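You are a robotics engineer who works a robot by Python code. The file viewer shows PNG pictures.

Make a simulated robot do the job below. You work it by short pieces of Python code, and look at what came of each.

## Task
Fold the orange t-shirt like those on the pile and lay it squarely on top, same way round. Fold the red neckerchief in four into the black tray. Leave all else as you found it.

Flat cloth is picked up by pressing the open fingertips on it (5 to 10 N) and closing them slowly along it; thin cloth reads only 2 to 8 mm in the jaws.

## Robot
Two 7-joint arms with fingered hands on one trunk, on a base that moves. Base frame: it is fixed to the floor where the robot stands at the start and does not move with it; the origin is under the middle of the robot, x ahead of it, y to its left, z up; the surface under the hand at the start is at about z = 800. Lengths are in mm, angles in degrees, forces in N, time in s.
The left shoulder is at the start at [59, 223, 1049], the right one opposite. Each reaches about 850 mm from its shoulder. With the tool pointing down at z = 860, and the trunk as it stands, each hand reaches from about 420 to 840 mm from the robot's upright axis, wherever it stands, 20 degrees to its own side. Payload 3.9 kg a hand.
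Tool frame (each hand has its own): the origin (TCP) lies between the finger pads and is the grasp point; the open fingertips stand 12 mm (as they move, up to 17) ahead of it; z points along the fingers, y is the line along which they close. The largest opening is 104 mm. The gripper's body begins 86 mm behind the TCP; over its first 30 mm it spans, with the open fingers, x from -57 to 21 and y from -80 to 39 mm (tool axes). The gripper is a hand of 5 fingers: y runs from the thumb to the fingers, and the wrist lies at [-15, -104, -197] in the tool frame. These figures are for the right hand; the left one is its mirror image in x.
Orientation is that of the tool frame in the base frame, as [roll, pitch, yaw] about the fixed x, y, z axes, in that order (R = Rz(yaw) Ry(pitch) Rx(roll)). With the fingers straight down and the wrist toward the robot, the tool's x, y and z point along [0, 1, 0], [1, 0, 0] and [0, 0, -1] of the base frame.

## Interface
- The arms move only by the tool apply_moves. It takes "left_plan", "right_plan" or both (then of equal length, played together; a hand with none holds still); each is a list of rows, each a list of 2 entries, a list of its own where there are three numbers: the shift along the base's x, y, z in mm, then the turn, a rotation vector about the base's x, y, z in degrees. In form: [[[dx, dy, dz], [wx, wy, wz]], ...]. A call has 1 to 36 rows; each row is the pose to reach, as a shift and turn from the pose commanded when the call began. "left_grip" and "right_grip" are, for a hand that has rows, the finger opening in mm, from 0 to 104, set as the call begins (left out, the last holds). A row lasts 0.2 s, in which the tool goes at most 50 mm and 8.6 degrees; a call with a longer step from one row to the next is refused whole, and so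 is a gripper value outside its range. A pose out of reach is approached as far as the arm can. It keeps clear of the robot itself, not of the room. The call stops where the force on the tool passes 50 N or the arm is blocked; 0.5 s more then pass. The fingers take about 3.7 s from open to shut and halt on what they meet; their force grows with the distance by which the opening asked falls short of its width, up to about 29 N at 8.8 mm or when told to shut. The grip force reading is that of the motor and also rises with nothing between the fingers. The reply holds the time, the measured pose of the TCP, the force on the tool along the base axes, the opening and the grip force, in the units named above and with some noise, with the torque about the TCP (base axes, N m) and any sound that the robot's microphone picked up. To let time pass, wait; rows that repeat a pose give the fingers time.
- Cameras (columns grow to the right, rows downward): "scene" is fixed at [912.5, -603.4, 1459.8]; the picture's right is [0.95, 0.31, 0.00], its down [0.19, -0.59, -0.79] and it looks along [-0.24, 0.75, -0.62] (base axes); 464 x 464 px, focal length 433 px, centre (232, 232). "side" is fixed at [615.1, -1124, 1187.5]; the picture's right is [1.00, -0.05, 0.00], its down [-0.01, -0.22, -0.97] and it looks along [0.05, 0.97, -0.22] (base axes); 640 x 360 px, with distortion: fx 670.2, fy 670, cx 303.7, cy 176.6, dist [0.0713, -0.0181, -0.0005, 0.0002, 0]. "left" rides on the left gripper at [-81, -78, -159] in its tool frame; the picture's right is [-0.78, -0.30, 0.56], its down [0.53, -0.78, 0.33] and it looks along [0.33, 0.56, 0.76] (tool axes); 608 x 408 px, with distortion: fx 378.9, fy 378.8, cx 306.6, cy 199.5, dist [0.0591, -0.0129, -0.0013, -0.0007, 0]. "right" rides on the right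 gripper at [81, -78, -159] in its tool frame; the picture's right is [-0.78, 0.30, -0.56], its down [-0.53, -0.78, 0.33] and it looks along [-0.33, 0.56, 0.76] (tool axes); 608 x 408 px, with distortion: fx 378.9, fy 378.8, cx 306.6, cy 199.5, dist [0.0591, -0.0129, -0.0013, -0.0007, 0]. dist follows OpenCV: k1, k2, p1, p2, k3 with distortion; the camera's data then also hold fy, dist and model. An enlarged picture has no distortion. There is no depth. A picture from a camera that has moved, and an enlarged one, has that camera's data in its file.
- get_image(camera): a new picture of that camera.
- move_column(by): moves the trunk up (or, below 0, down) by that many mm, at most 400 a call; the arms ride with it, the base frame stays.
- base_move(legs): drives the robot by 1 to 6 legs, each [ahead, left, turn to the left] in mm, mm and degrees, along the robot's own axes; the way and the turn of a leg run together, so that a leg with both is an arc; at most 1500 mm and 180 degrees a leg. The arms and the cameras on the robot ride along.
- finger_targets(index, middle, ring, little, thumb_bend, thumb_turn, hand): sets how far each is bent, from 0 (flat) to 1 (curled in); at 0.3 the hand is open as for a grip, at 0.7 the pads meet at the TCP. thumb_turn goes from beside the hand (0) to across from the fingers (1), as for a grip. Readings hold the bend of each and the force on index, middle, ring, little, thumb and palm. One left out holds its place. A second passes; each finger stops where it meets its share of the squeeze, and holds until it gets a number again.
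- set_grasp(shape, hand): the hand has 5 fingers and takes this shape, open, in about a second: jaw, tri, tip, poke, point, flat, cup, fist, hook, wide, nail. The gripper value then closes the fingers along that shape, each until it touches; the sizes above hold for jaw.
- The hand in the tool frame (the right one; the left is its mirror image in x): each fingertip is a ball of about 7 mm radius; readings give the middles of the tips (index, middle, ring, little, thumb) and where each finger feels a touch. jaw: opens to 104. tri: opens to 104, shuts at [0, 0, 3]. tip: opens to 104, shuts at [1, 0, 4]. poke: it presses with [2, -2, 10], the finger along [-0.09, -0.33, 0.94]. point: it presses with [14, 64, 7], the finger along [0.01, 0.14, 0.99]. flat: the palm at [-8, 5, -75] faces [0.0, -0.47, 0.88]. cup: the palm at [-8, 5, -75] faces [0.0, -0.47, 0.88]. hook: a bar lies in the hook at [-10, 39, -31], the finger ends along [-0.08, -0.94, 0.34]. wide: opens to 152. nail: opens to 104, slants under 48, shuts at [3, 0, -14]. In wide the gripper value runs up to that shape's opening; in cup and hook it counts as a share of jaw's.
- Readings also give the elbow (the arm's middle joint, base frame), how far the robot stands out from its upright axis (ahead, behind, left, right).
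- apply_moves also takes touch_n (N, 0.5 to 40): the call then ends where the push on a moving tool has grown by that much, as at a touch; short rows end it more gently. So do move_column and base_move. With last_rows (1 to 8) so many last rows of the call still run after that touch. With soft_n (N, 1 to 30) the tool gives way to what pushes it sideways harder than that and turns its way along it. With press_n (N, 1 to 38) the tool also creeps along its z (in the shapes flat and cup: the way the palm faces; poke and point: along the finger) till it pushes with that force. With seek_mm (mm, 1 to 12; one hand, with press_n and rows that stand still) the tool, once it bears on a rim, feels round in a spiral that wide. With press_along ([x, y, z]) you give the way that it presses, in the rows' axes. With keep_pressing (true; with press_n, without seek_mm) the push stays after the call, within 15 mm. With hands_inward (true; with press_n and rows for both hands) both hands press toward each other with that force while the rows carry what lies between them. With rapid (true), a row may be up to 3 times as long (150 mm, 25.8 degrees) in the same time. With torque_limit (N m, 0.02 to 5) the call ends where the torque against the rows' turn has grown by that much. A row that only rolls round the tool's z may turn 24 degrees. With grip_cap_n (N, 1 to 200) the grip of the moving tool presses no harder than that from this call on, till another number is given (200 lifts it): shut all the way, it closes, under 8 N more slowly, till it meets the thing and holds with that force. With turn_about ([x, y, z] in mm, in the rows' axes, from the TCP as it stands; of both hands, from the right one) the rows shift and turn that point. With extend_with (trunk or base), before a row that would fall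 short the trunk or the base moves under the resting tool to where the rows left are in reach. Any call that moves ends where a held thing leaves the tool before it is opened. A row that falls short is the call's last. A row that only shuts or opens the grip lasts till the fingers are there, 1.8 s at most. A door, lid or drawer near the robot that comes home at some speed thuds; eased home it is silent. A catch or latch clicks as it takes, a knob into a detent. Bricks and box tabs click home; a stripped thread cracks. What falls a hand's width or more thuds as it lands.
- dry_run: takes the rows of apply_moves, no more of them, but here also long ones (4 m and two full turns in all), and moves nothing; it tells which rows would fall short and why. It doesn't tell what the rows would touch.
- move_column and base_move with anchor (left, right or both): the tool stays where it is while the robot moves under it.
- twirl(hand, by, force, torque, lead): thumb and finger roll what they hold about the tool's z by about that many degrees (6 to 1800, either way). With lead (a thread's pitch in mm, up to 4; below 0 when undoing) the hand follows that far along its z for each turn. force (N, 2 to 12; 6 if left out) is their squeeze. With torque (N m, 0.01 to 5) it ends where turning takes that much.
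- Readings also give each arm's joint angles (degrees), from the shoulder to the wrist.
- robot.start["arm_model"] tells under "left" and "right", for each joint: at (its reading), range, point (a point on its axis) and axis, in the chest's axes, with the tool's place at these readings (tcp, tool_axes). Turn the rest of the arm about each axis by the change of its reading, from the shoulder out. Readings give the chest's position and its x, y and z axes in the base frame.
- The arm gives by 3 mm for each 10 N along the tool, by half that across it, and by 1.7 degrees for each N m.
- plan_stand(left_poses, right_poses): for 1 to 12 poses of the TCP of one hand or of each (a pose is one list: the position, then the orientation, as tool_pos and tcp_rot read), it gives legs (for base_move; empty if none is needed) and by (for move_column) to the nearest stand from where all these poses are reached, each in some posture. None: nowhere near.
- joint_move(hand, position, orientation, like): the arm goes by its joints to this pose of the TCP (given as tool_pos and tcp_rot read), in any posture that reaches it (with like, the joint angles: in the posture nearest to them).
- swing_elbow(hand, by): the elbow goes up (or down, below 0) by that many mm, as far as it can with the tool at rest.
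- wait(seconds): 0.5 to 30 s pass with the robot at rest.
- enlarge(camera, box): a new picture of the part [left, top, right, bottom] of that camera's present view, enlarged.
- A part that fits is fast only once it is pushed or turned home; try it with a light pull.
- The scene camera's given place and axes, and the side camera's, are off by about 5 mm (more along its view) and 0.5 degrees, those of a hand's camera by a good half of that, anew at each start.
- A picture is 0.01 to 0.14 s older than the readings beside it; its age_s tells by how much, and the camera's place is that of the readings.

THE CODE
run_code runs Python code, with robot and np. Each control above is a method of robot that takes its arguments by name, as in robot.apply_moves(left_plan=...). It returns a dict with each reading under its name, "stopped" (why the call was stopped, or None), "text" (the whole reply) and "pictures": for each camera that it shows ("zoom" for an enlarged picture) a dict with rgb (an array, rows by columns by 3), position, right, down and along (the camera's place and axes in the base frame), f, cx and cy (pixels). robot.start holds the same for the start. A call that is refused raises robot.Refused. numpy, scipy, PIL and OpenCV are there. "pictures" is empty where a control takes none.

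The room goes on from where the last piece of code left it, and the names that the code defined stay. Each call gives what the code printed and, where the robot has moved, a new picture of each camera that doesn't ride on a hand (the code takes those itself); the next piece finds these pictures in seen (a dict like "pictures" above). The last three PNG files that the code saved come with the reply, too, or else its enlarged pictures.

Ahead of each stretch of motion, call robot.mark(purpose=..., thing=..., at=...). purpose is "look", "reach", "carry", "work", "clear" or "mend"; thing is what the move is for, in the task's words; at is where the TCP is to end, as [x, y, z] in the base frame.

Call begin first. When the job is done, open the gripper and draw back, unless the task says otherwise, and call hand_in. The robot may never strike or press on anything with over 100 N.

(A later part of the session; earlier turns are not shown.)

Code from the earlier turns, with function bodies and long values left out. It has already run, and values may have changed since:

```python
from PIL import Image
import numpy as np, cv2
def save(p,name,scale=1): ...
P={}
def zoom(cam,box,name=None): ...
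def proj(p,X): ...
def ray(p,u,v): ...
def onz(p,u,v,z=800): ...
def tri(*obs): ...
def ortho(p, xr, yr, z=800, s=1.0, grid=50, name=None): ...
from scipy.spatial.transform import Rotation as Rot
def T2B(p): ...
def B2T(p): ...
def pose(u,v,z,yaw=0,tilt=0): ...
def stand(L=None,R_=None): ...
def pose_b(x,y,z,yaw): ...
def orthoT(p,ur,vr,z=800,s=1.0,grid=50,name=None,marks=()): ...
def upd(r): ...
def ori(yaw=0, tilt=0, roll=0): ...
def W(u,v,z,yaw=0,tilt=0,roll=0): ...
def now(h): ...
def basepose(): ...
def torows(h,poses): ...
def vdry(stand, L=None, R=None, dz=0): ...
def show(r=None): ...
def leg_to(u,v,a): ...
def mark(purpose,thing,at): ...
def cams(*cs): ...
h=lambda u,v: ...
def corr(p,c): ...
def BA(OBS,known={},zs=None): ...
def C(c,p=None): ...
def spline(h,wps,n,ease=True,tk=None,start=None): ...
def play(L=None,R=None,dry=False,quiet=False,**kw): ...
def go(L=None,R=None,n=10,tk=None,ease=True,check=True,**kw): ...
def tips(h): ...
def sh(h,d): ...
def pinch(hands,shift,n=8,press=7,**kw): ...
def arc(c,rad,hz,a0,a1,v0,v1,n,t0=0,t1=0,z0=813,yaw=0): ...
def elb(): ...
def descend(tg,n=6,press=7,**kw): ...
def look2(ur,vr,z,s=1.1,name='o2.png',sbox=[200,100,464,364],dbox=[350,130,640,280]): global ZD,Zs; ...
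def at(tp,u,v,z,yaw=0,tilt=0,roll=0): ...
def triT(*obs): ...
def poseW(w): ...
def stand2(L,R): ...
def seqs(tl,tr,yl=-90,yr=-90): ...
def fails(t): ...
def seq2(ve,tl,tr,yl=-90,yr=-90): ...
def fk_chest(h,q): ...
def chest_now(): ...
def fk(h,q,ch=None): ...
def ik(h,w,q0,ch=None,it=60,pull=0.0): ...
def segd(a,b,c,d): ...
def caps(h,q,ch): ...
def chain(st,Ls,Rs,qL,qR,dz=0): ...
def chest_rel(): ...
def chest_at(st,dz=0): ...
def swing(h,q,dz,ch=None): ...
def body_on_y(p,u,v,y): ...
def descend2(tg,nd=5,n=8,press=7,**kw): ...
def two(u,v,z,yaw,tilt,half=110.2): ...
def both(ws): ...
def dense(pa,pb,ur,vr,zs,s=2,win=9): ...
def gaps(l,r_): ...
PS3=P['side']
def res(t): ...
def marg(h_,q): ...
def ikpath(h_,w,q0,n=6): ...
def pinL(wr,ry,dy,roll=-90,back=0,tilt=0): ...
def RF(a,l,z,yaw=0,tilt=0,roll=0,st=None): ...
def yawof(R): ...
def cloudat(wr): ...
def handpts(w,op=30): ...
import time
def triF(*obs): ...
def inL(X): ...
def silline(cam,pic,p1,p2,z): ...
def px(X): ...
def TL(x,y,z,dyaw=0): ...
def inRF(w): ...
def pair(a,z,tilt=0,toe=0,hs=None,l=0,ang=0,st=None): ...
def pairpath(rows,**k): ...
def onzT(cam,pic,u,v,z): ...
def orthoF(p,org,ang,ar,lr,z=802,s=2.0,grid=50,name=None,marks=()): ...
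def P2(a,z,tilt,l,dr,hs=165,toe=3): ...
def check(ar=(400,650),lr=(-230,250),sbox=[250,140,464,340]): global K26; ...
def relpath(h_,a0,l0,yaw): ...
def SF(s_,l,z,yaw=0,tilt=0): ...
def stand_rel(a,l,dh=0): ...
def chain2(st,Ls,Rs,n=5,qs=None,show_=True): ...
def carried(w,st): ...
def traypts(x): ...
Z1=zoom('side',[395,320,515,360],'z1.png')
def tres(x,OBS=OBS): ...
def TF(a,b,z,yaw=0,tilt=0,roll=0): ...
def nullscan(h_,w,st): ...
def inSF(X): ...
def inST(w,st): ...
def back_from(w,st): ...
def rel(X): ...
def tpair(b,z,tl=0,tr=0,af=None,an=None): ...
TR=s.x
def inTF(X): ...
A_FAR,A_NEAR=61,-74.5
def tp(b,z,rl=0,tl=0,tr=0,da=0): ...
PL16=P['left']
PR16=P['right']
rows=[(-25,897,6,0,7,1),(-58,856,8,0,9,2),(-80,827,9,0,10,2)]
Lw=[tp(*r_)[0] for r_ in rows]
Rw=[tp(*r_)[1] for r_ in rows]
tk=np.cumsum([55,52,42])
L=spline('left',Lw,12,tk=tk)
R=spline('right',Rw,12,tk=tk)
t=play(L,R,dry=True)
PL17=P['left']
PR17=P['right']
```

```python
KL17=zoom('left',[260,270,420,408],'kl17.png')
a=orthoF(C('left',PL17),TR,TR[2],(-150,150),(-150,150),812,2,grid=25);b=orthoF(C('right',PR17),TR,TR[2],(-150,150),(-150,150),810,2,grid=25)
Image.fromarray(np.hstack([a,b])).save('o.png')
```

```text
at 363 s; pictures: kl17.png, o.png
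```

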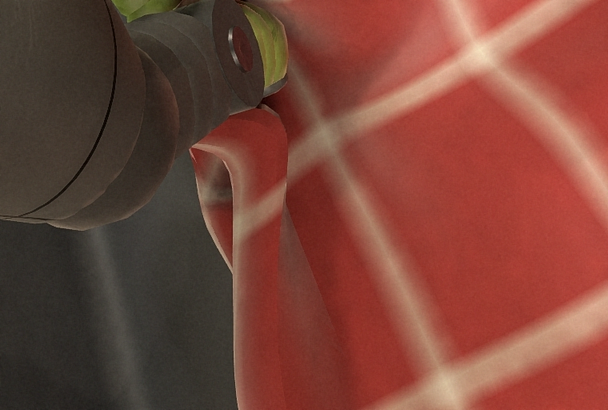

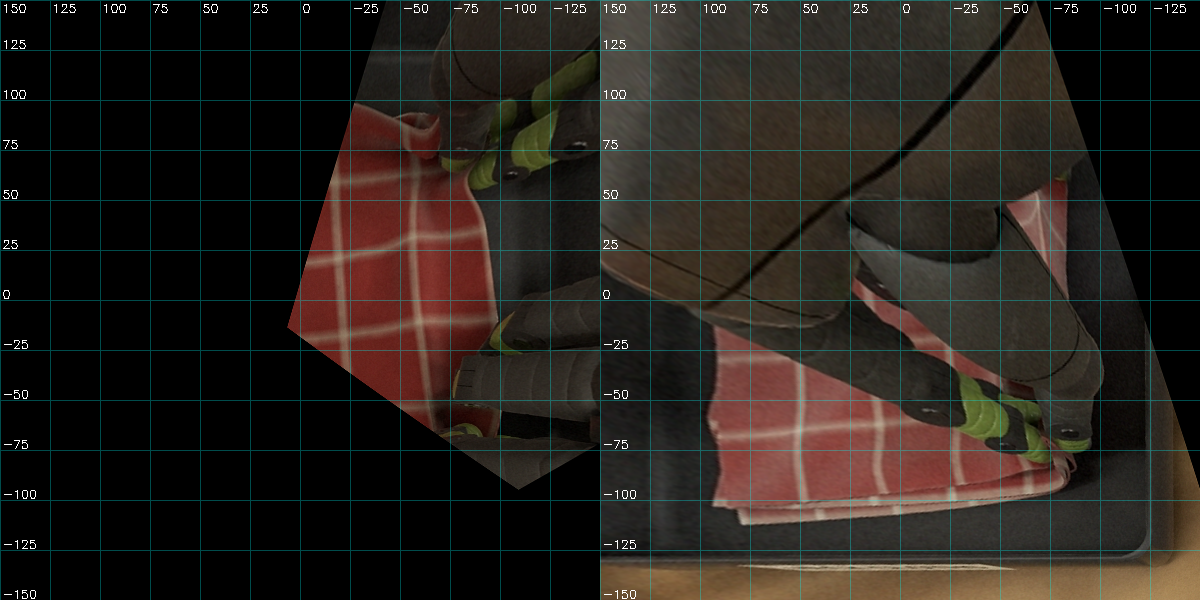

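```python
wl,wr=now('left'),now('right')
up=lambda w,db,dz:(w[0]+Rot.from_euler('z',TR[2],degrees=True).apply([0,db,dz]),w[1])
L=[up(wl,1.0*k,1.3*k) for k in (1,2,3,3,3)];R=[up(wr,0,0.7*k) for k in (1,2,3,3,3)]
mark('clear','red neckerchief',R[-1][0])
play(L,R,left_grip=22,right_grip=22)
time.sleep(1)
cams('left','right');PL18=P['left'];PR18=P['right']
save(PL18,'l.png',2);save(PR18,'r.png',2)
print([inTF(x).round().tolist() for h_ in ('left','right') for x in tips(h_)])
```

```text
t 364.5 stopped: None base [ 475.3 -207.6  -21. ]
  left [ 991.9 -438.   831.1] yaw/tilt/roll [-110.9   -0.     9.4] F [ 0.1 -1.  -0.6] w 22.6 gf 0.0 ff [0.0, 0.1, 0.0, 0.0, 0.0, 0.0] q [66.0, 7.2, -88.0, 45.0, 105.3, -45.5, -70.4]
  right [ 864.  -393.5  828.7] yaw/tilt/roll [69.2 10.2  0.4] F [-0.2  0.2 -0.5] w 23.0 gf 0.1 ff [0.1, 0.0, 0.0, 0.0, 0.0, 0.0] q [64.7, 33.0, -98.1, 82.2, 118.3, -34.8, -67.9]
[[58.0, -93.0, 826.0], [74.0, -95.0, 829.0], [90.0, -94.0, 835.0], [102.0, -96.0, 850.0], [63.0, -58.0, 829.0], [-79.0, -60.0, 828.0], [-62.0, -61.0, 828.0], [-45.0, -61.0, 832.0], [-30.0, -62.0, 845.0], [-72.0, -98.0, 822.0]]
at 365 s; pictures: scene, side, l.png, r.png
```

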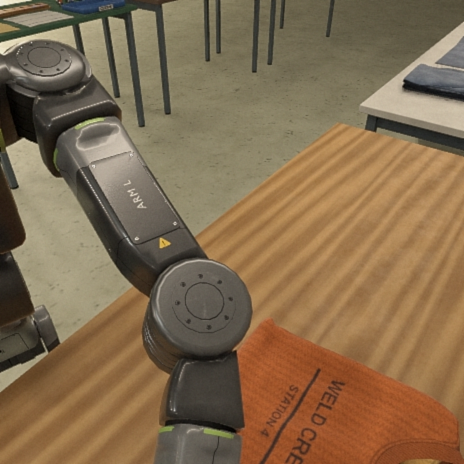

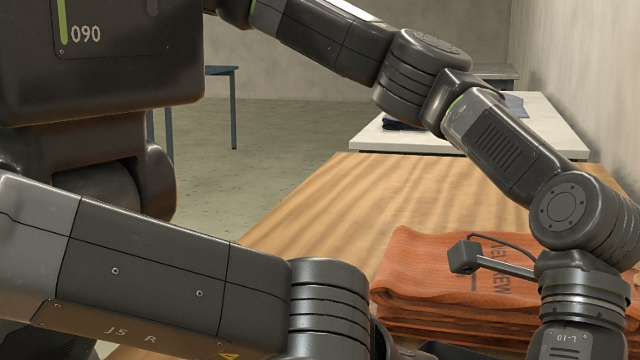

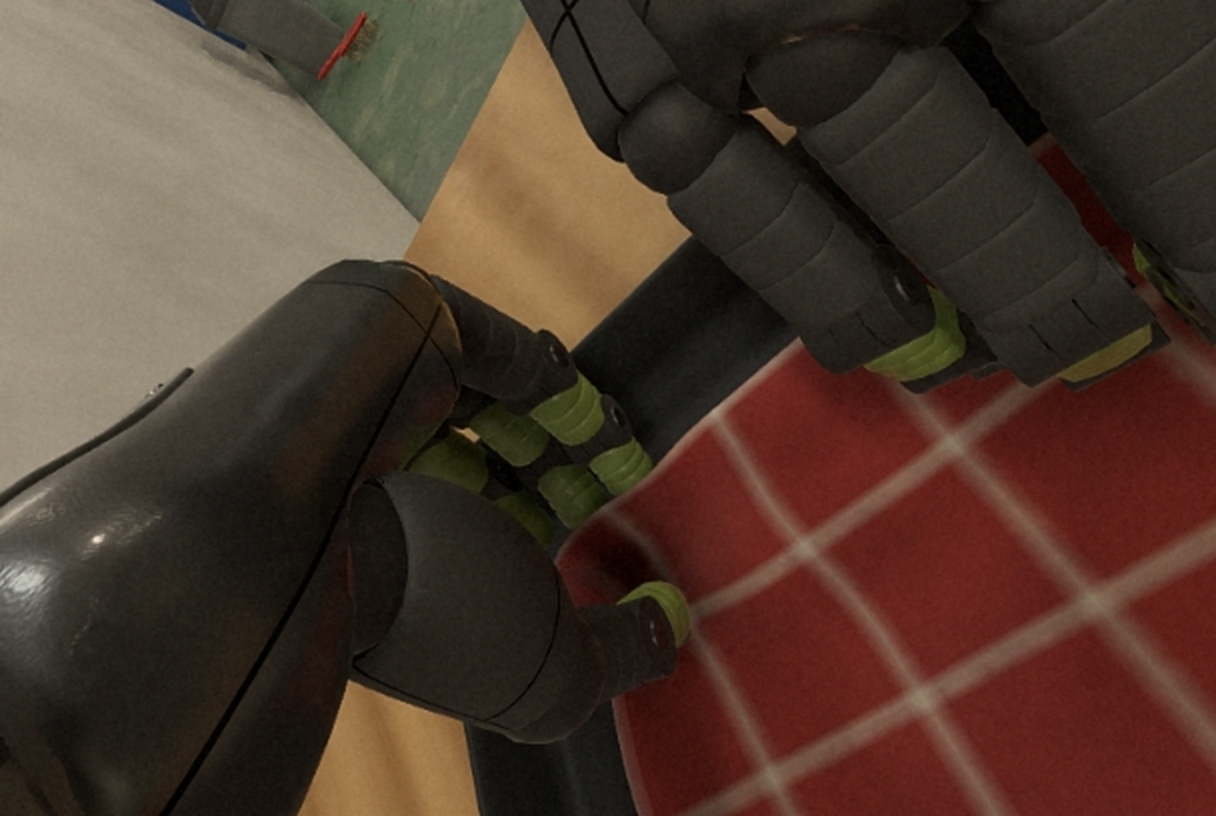

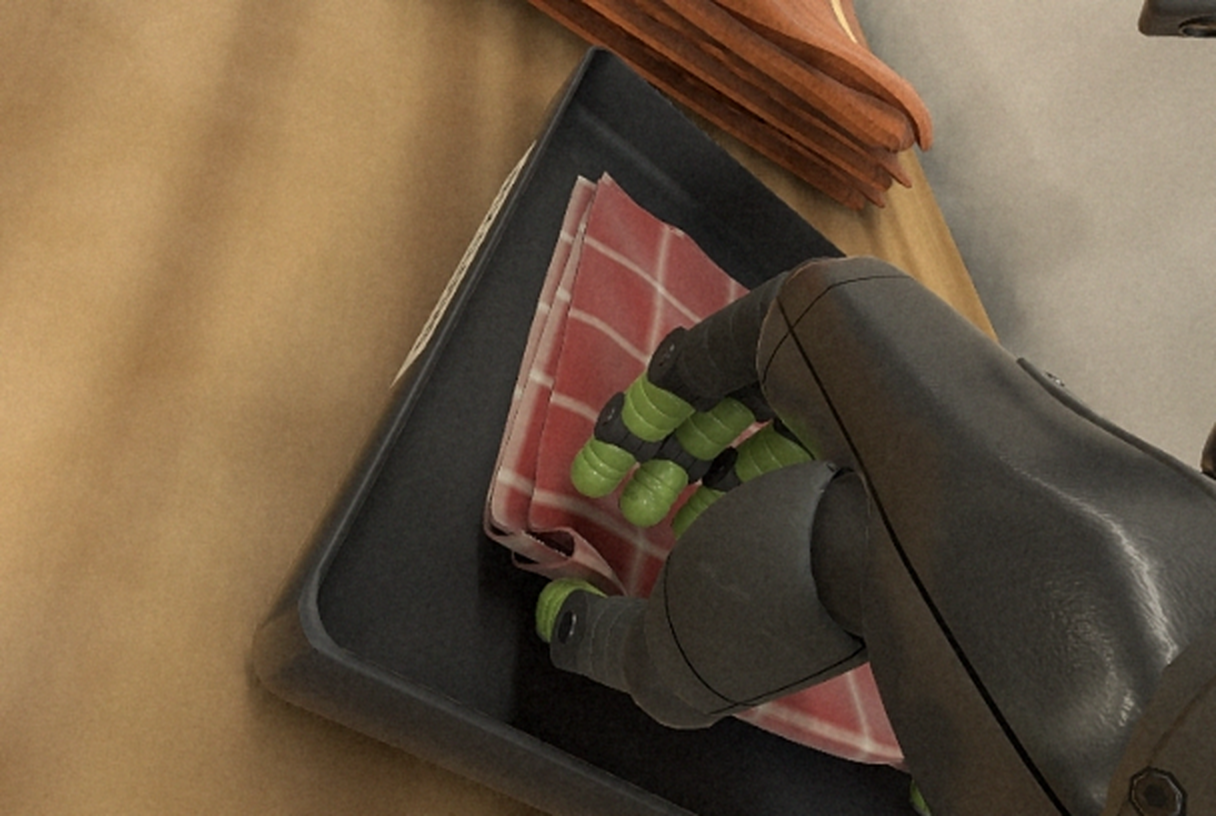

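```python
Lw=[TF(63,-89,836,-90,0,9),TF(63,-99,850,-90,0,8),TF(60,-95,895,-90,0,5)]
Rw=[TF(-72,-90,831,90,6,0),TF(-72,-99,846,90,3,0),TF(-80,-108,893,90,3,0)]
tk=[1,1.8,3]
L=spline('left',Lw,9,tk=tk);R=spline('right',Rw,9,tk=tk)
t=play(L,R,dry=True);print(t,gaps(L,R));assert 'every row' in t
mark('clear','red neckerchief',Rw[-1][0])
play(L,R)
time.sleep(1.5)
cams('left','right');PL19=P['left'];PR19=P['right']
save(PL19,'l.png',2);save(PR19,'r.png',2)
```

```text
every row is in reach [33, 33, 33, 33, 34, 36, 39, 42, 44]
t 366.8 stopped: None base [ 475.3 -207.6  -21. ]
  left [ 982.3 -456.   895.1] yaw/tilt/roll [-110.9   -0.1    5.3] F [-0.1 -0.6 -0.1] w 22.6 gf 0.1 ff [0.0, 0.1, 0.0, 0.0, 0.1, 0.1] q [71.6, 6.4, -86.4, 48.0, 104.9, -52.7, -62.1]
  right [ 847.3 -418.   893.2] yaw/tilt/roll [69.2  3.1 -0.2] F [ 0.4  0.2 -0.3] w 23.0 gf 0.0 ff [0.0, 0.0, 0.1, 0.0, 0.0, 0.0] q [79.2, 37.8, -106.5, 94.5, 111.3, -36.2, -51.1]
at 367 s; pictures: scene, side, l.png, r.png
```

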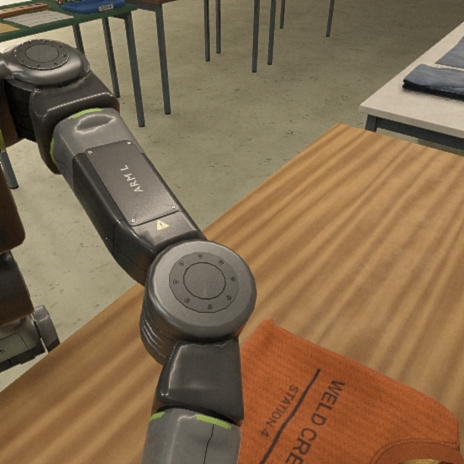

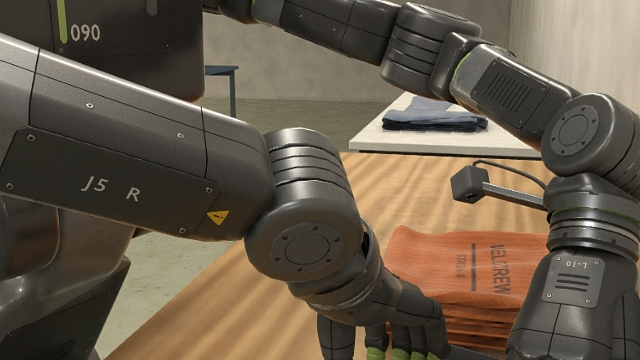

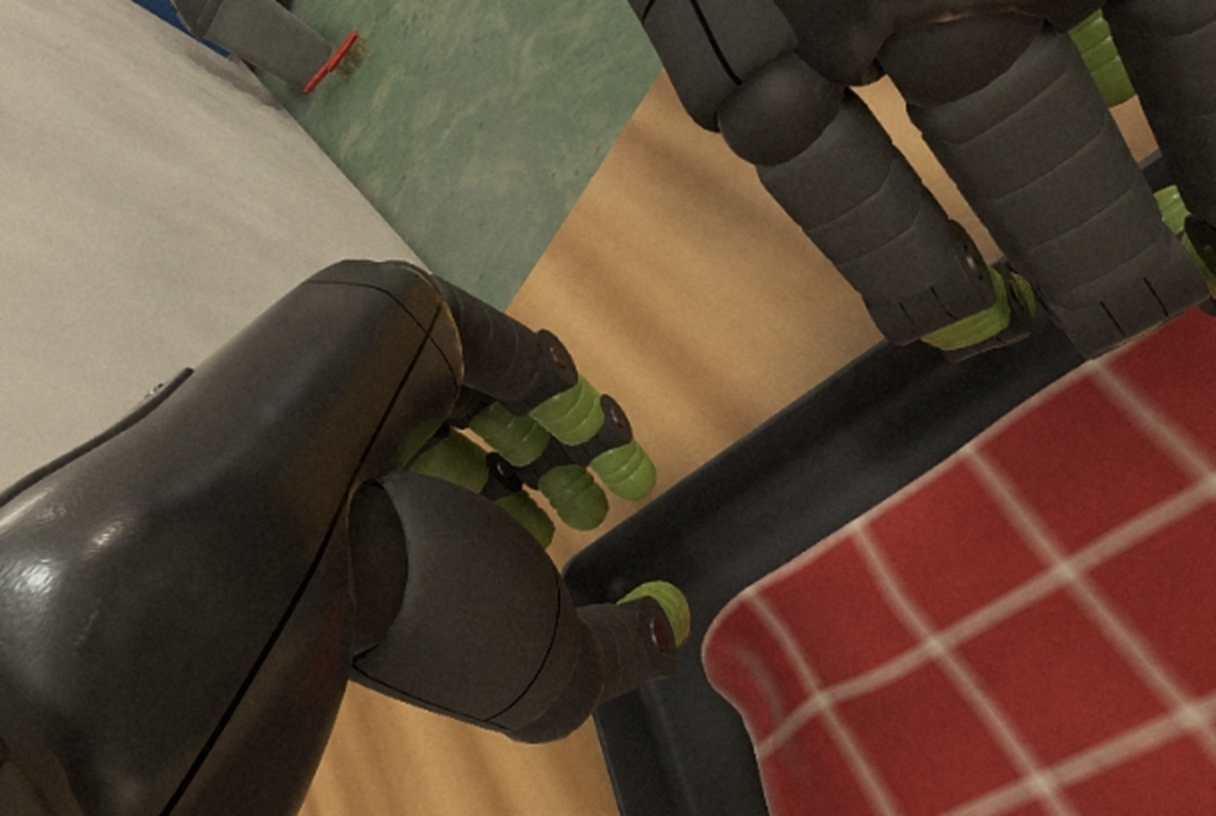

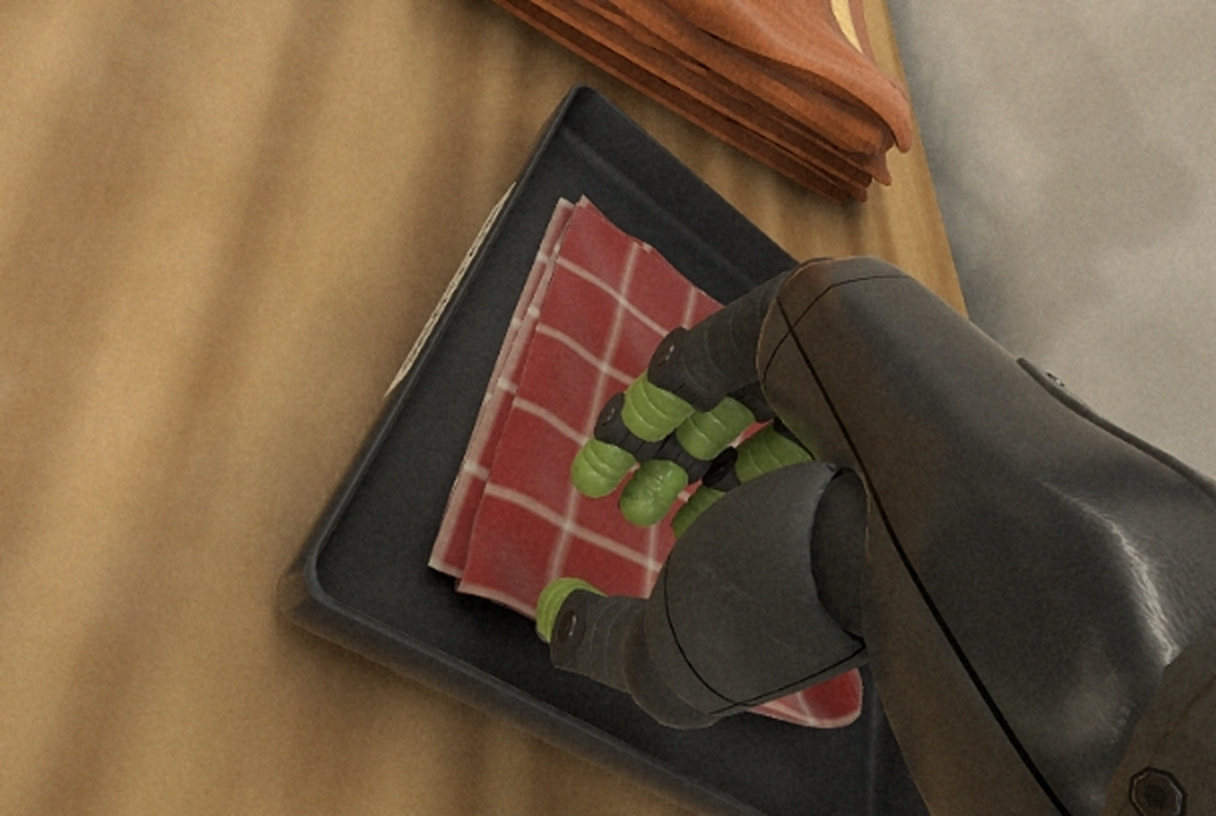

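```python
Lw=[TF(45,-30,965,-88,0,2),TF(0,150,1030,-80,0,0)]
Rw=[TF(-125,-130,955,85,0,0),TF(-175,-185,1020,62,0,0)]
tk=[1,2.2]
L=spline('left',Lw,14,tk=tk);R=spline('right',Rw,14,tk=tk)
t=play(L,R,dry=True);print(t,gaps(L,R));assert 'every row' in t
mark('clear','red neckerchief',Rw[-1][0])
play(L,R,left_grip=80,right_grip=80)
time.sleep(1)
cams('left','right');PL20=P['left'];PR20=P['right']
save(PL20,'l.png',2);save(PR20,'r.png',2)
a=orthoF(C('left',PL20),TR,TR[2],(-150,150),(-150,150),812,2,grid=25);b=orthoF(C('right',PR20),TR,TR[2],(-150,150),(-150,150),812,2,grid=25)
Image.fromarray(np.hstack([a,b])).save('o.png')
```

```text
every row is in reach [47, 53, 60, 70, 82, 97, 115, 138, 165, 195, 226, 256, 280, 297]
t 370.3 stopped: None base [ 475.3 -207.6  -21. ]
  left [1013.8 -203.9 1029.4] yaw/tilt/roll [-100.7   -0.1   -0.4] F [-0.1 -0.7 -0.3] w 80.6 gf 0.1 ff [0.0, 0.0, 0.1, 0.0, 0.0, 0.0] q [82.2, 49.6, -83.5, 85.1, 112.9, -65.0, -50.9]
  right [ 731.4 -454.8 1020.5] yaw/tilt/roll [41.1 -0.2  0.1] F [-0.3  0.2  0.2] w 80.9 gf 0.0 ff [0.0, 0.0, 0.1, 0.1, 0.0, 0.1] q [104.7, 63.4, -115.6, 134.9, 77.7, -40.3, 13.1]
at 370 s; pictures: scene, side, l.png, r.png, o.png
```

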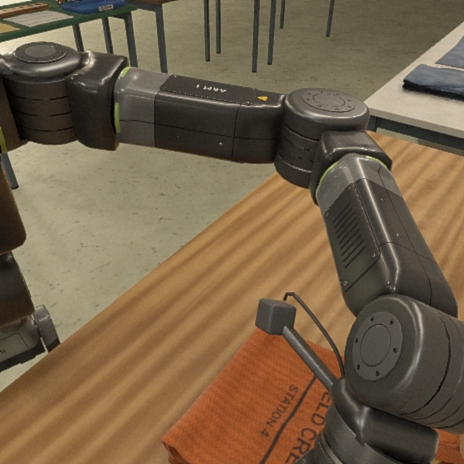

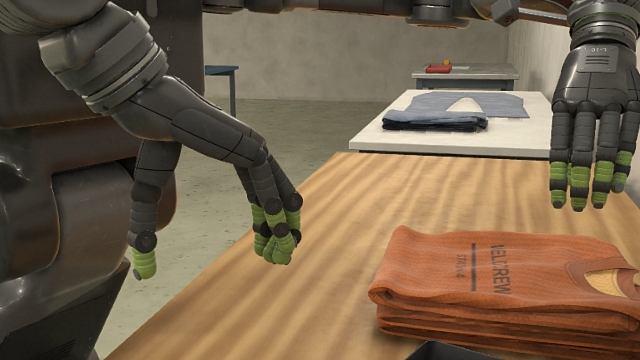

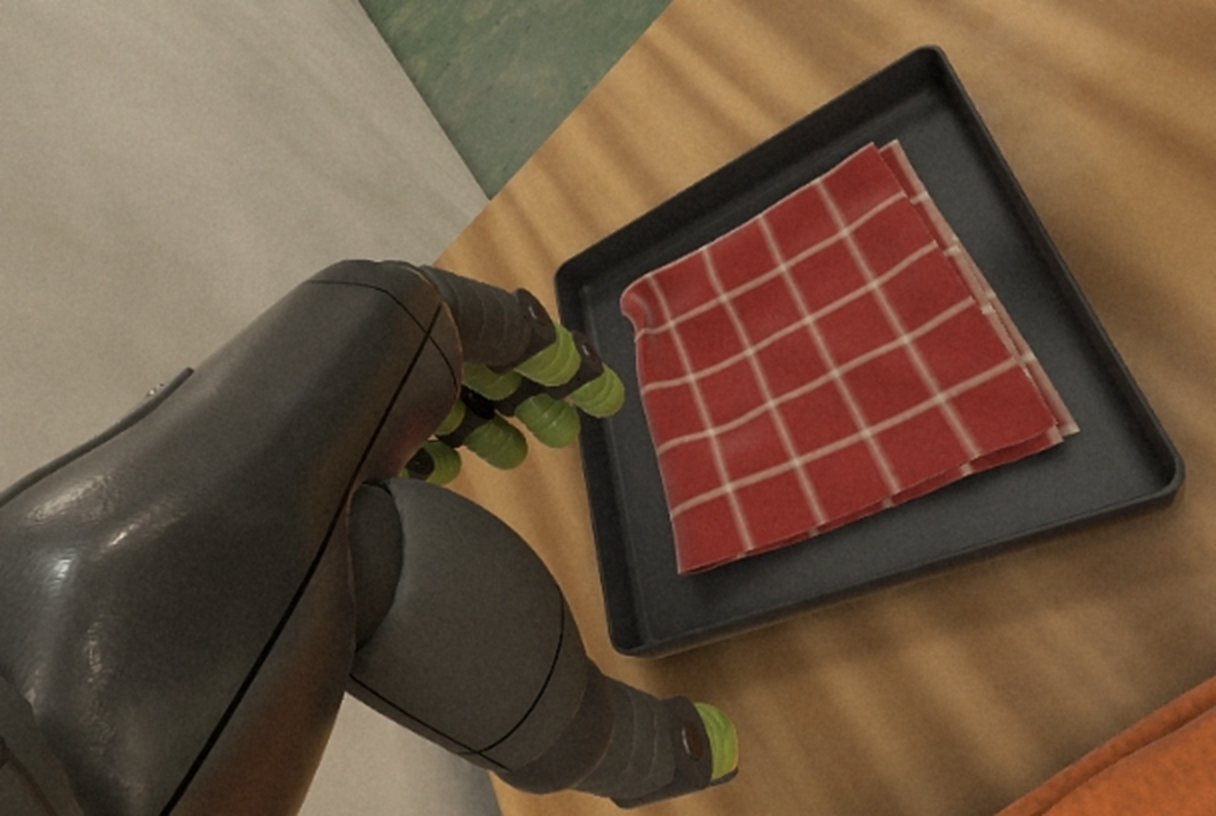

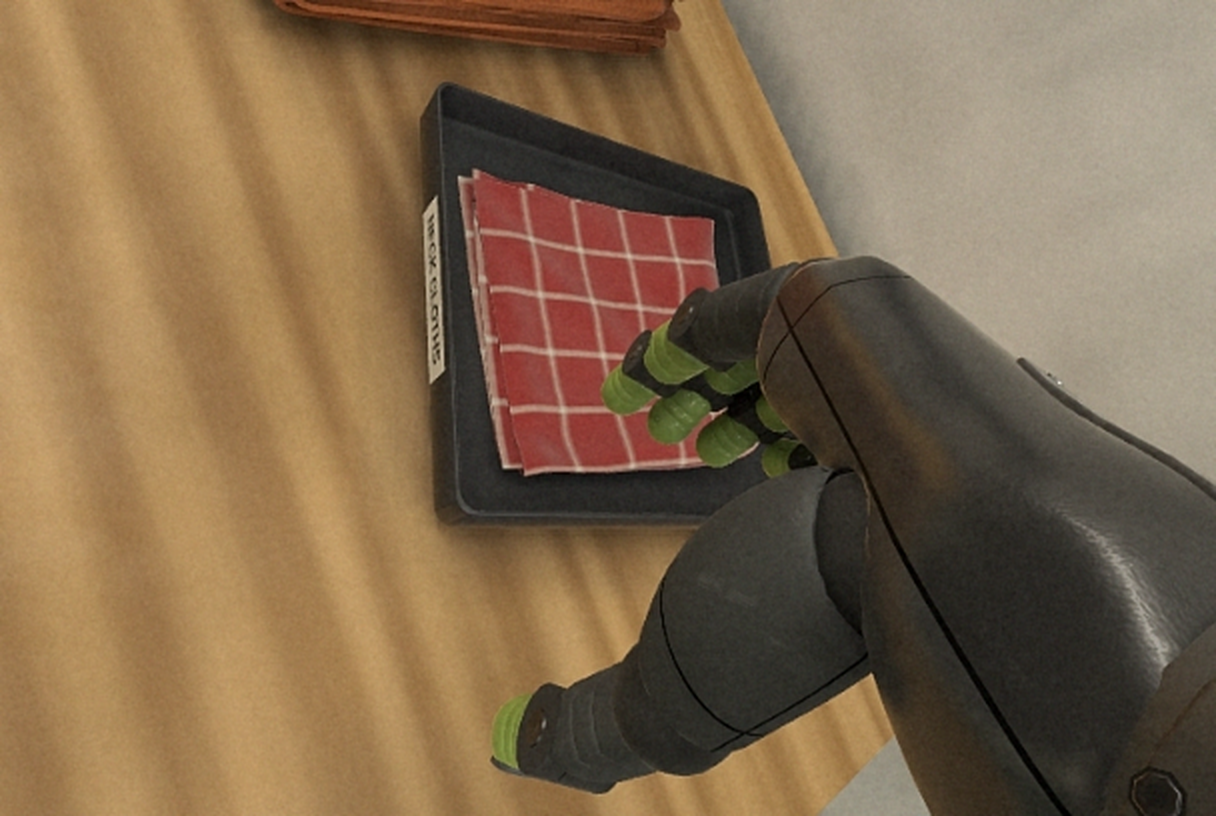

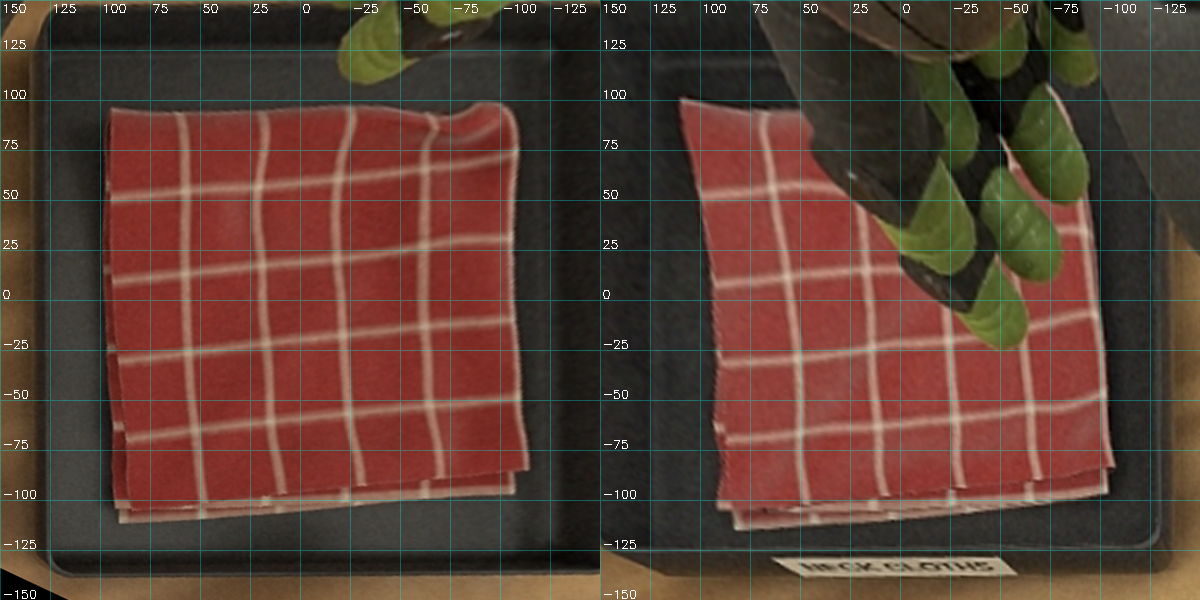

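```python
cams('side')
a=np.asarray(PS3['rgb'])[215:360,355:640];b=np.asarray(P['side']['rgb'])[215:360,355:640]
Image.fromarray(np.vstack([a,b]).astype(np.uint8)).resize((855,870),Image.LANCZOS).save('cmp.png')
g=lambda x:cv2.cvtColor(np.ascontiguousarray(x).astype(np.uint8),cv2.COLOR_RGB2GRAY).astype(np.float32)
print('pile shift px',cv2.phaseCorrelate(g(a[10:120,40:]),g(b[10:120,40:]))[0])
Z2=zoom('side',[395,320,515,360])
print('tray corner shift px (5x)',cv2.phaseCorrelate(g(np.asarray(Z1['rgb'])[215:]),g(np.asarray(Z2['rgb'])[215:]))[0])
show()
```

```text
pile shift px (-0.012414595366252001, 0.00034360081670570253)
tray corner shift px (5x) (0.000886616132220297, 0.04972228765934972)
t 370.3 stopped: None base [ 475.3 -207.6  -21. ]
  left [1013.8 -203.9 1029.4] yaw/tilt/roll [-100.7   -0.1   -0.4] F [-0.1 -0.7 -0.3] w 80.6 gf 0.1 ff [0.0, 0.0, 0.1, 0.0, 0.0, 0.0] q [82.2, 49.6, -83.5, 85.1, 112.9, -65.0, -50.9]
  right [ 731.4 -454.8 1020.5] yaw/tilt/roll [41.1 -0.2  0.1] F [-0.3  0.2  0.2] w 80.9 gf 0.0 ff [0.0, 0.0, 0.1, 0.1, 0.0, 0.1] q [104.7, 63.4, -115.6, 134.9, 77.7, -40.3, 13.1]
at 370 s; pictures: cmp.png
```

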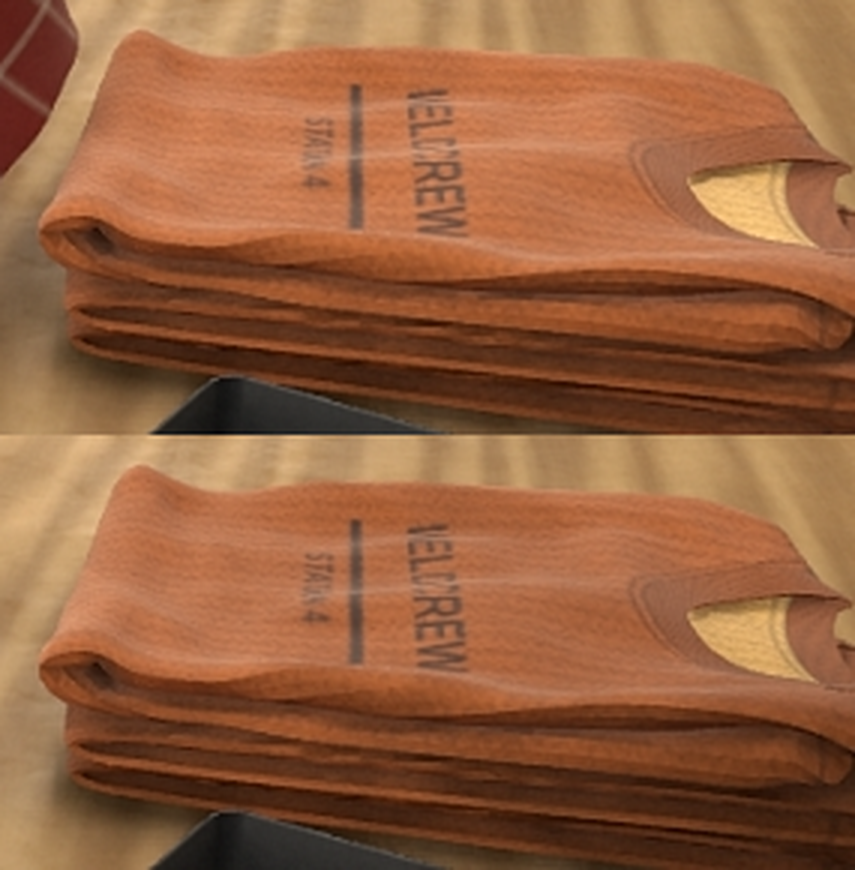

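Request:
hand_in()

```text
Handed in.
```

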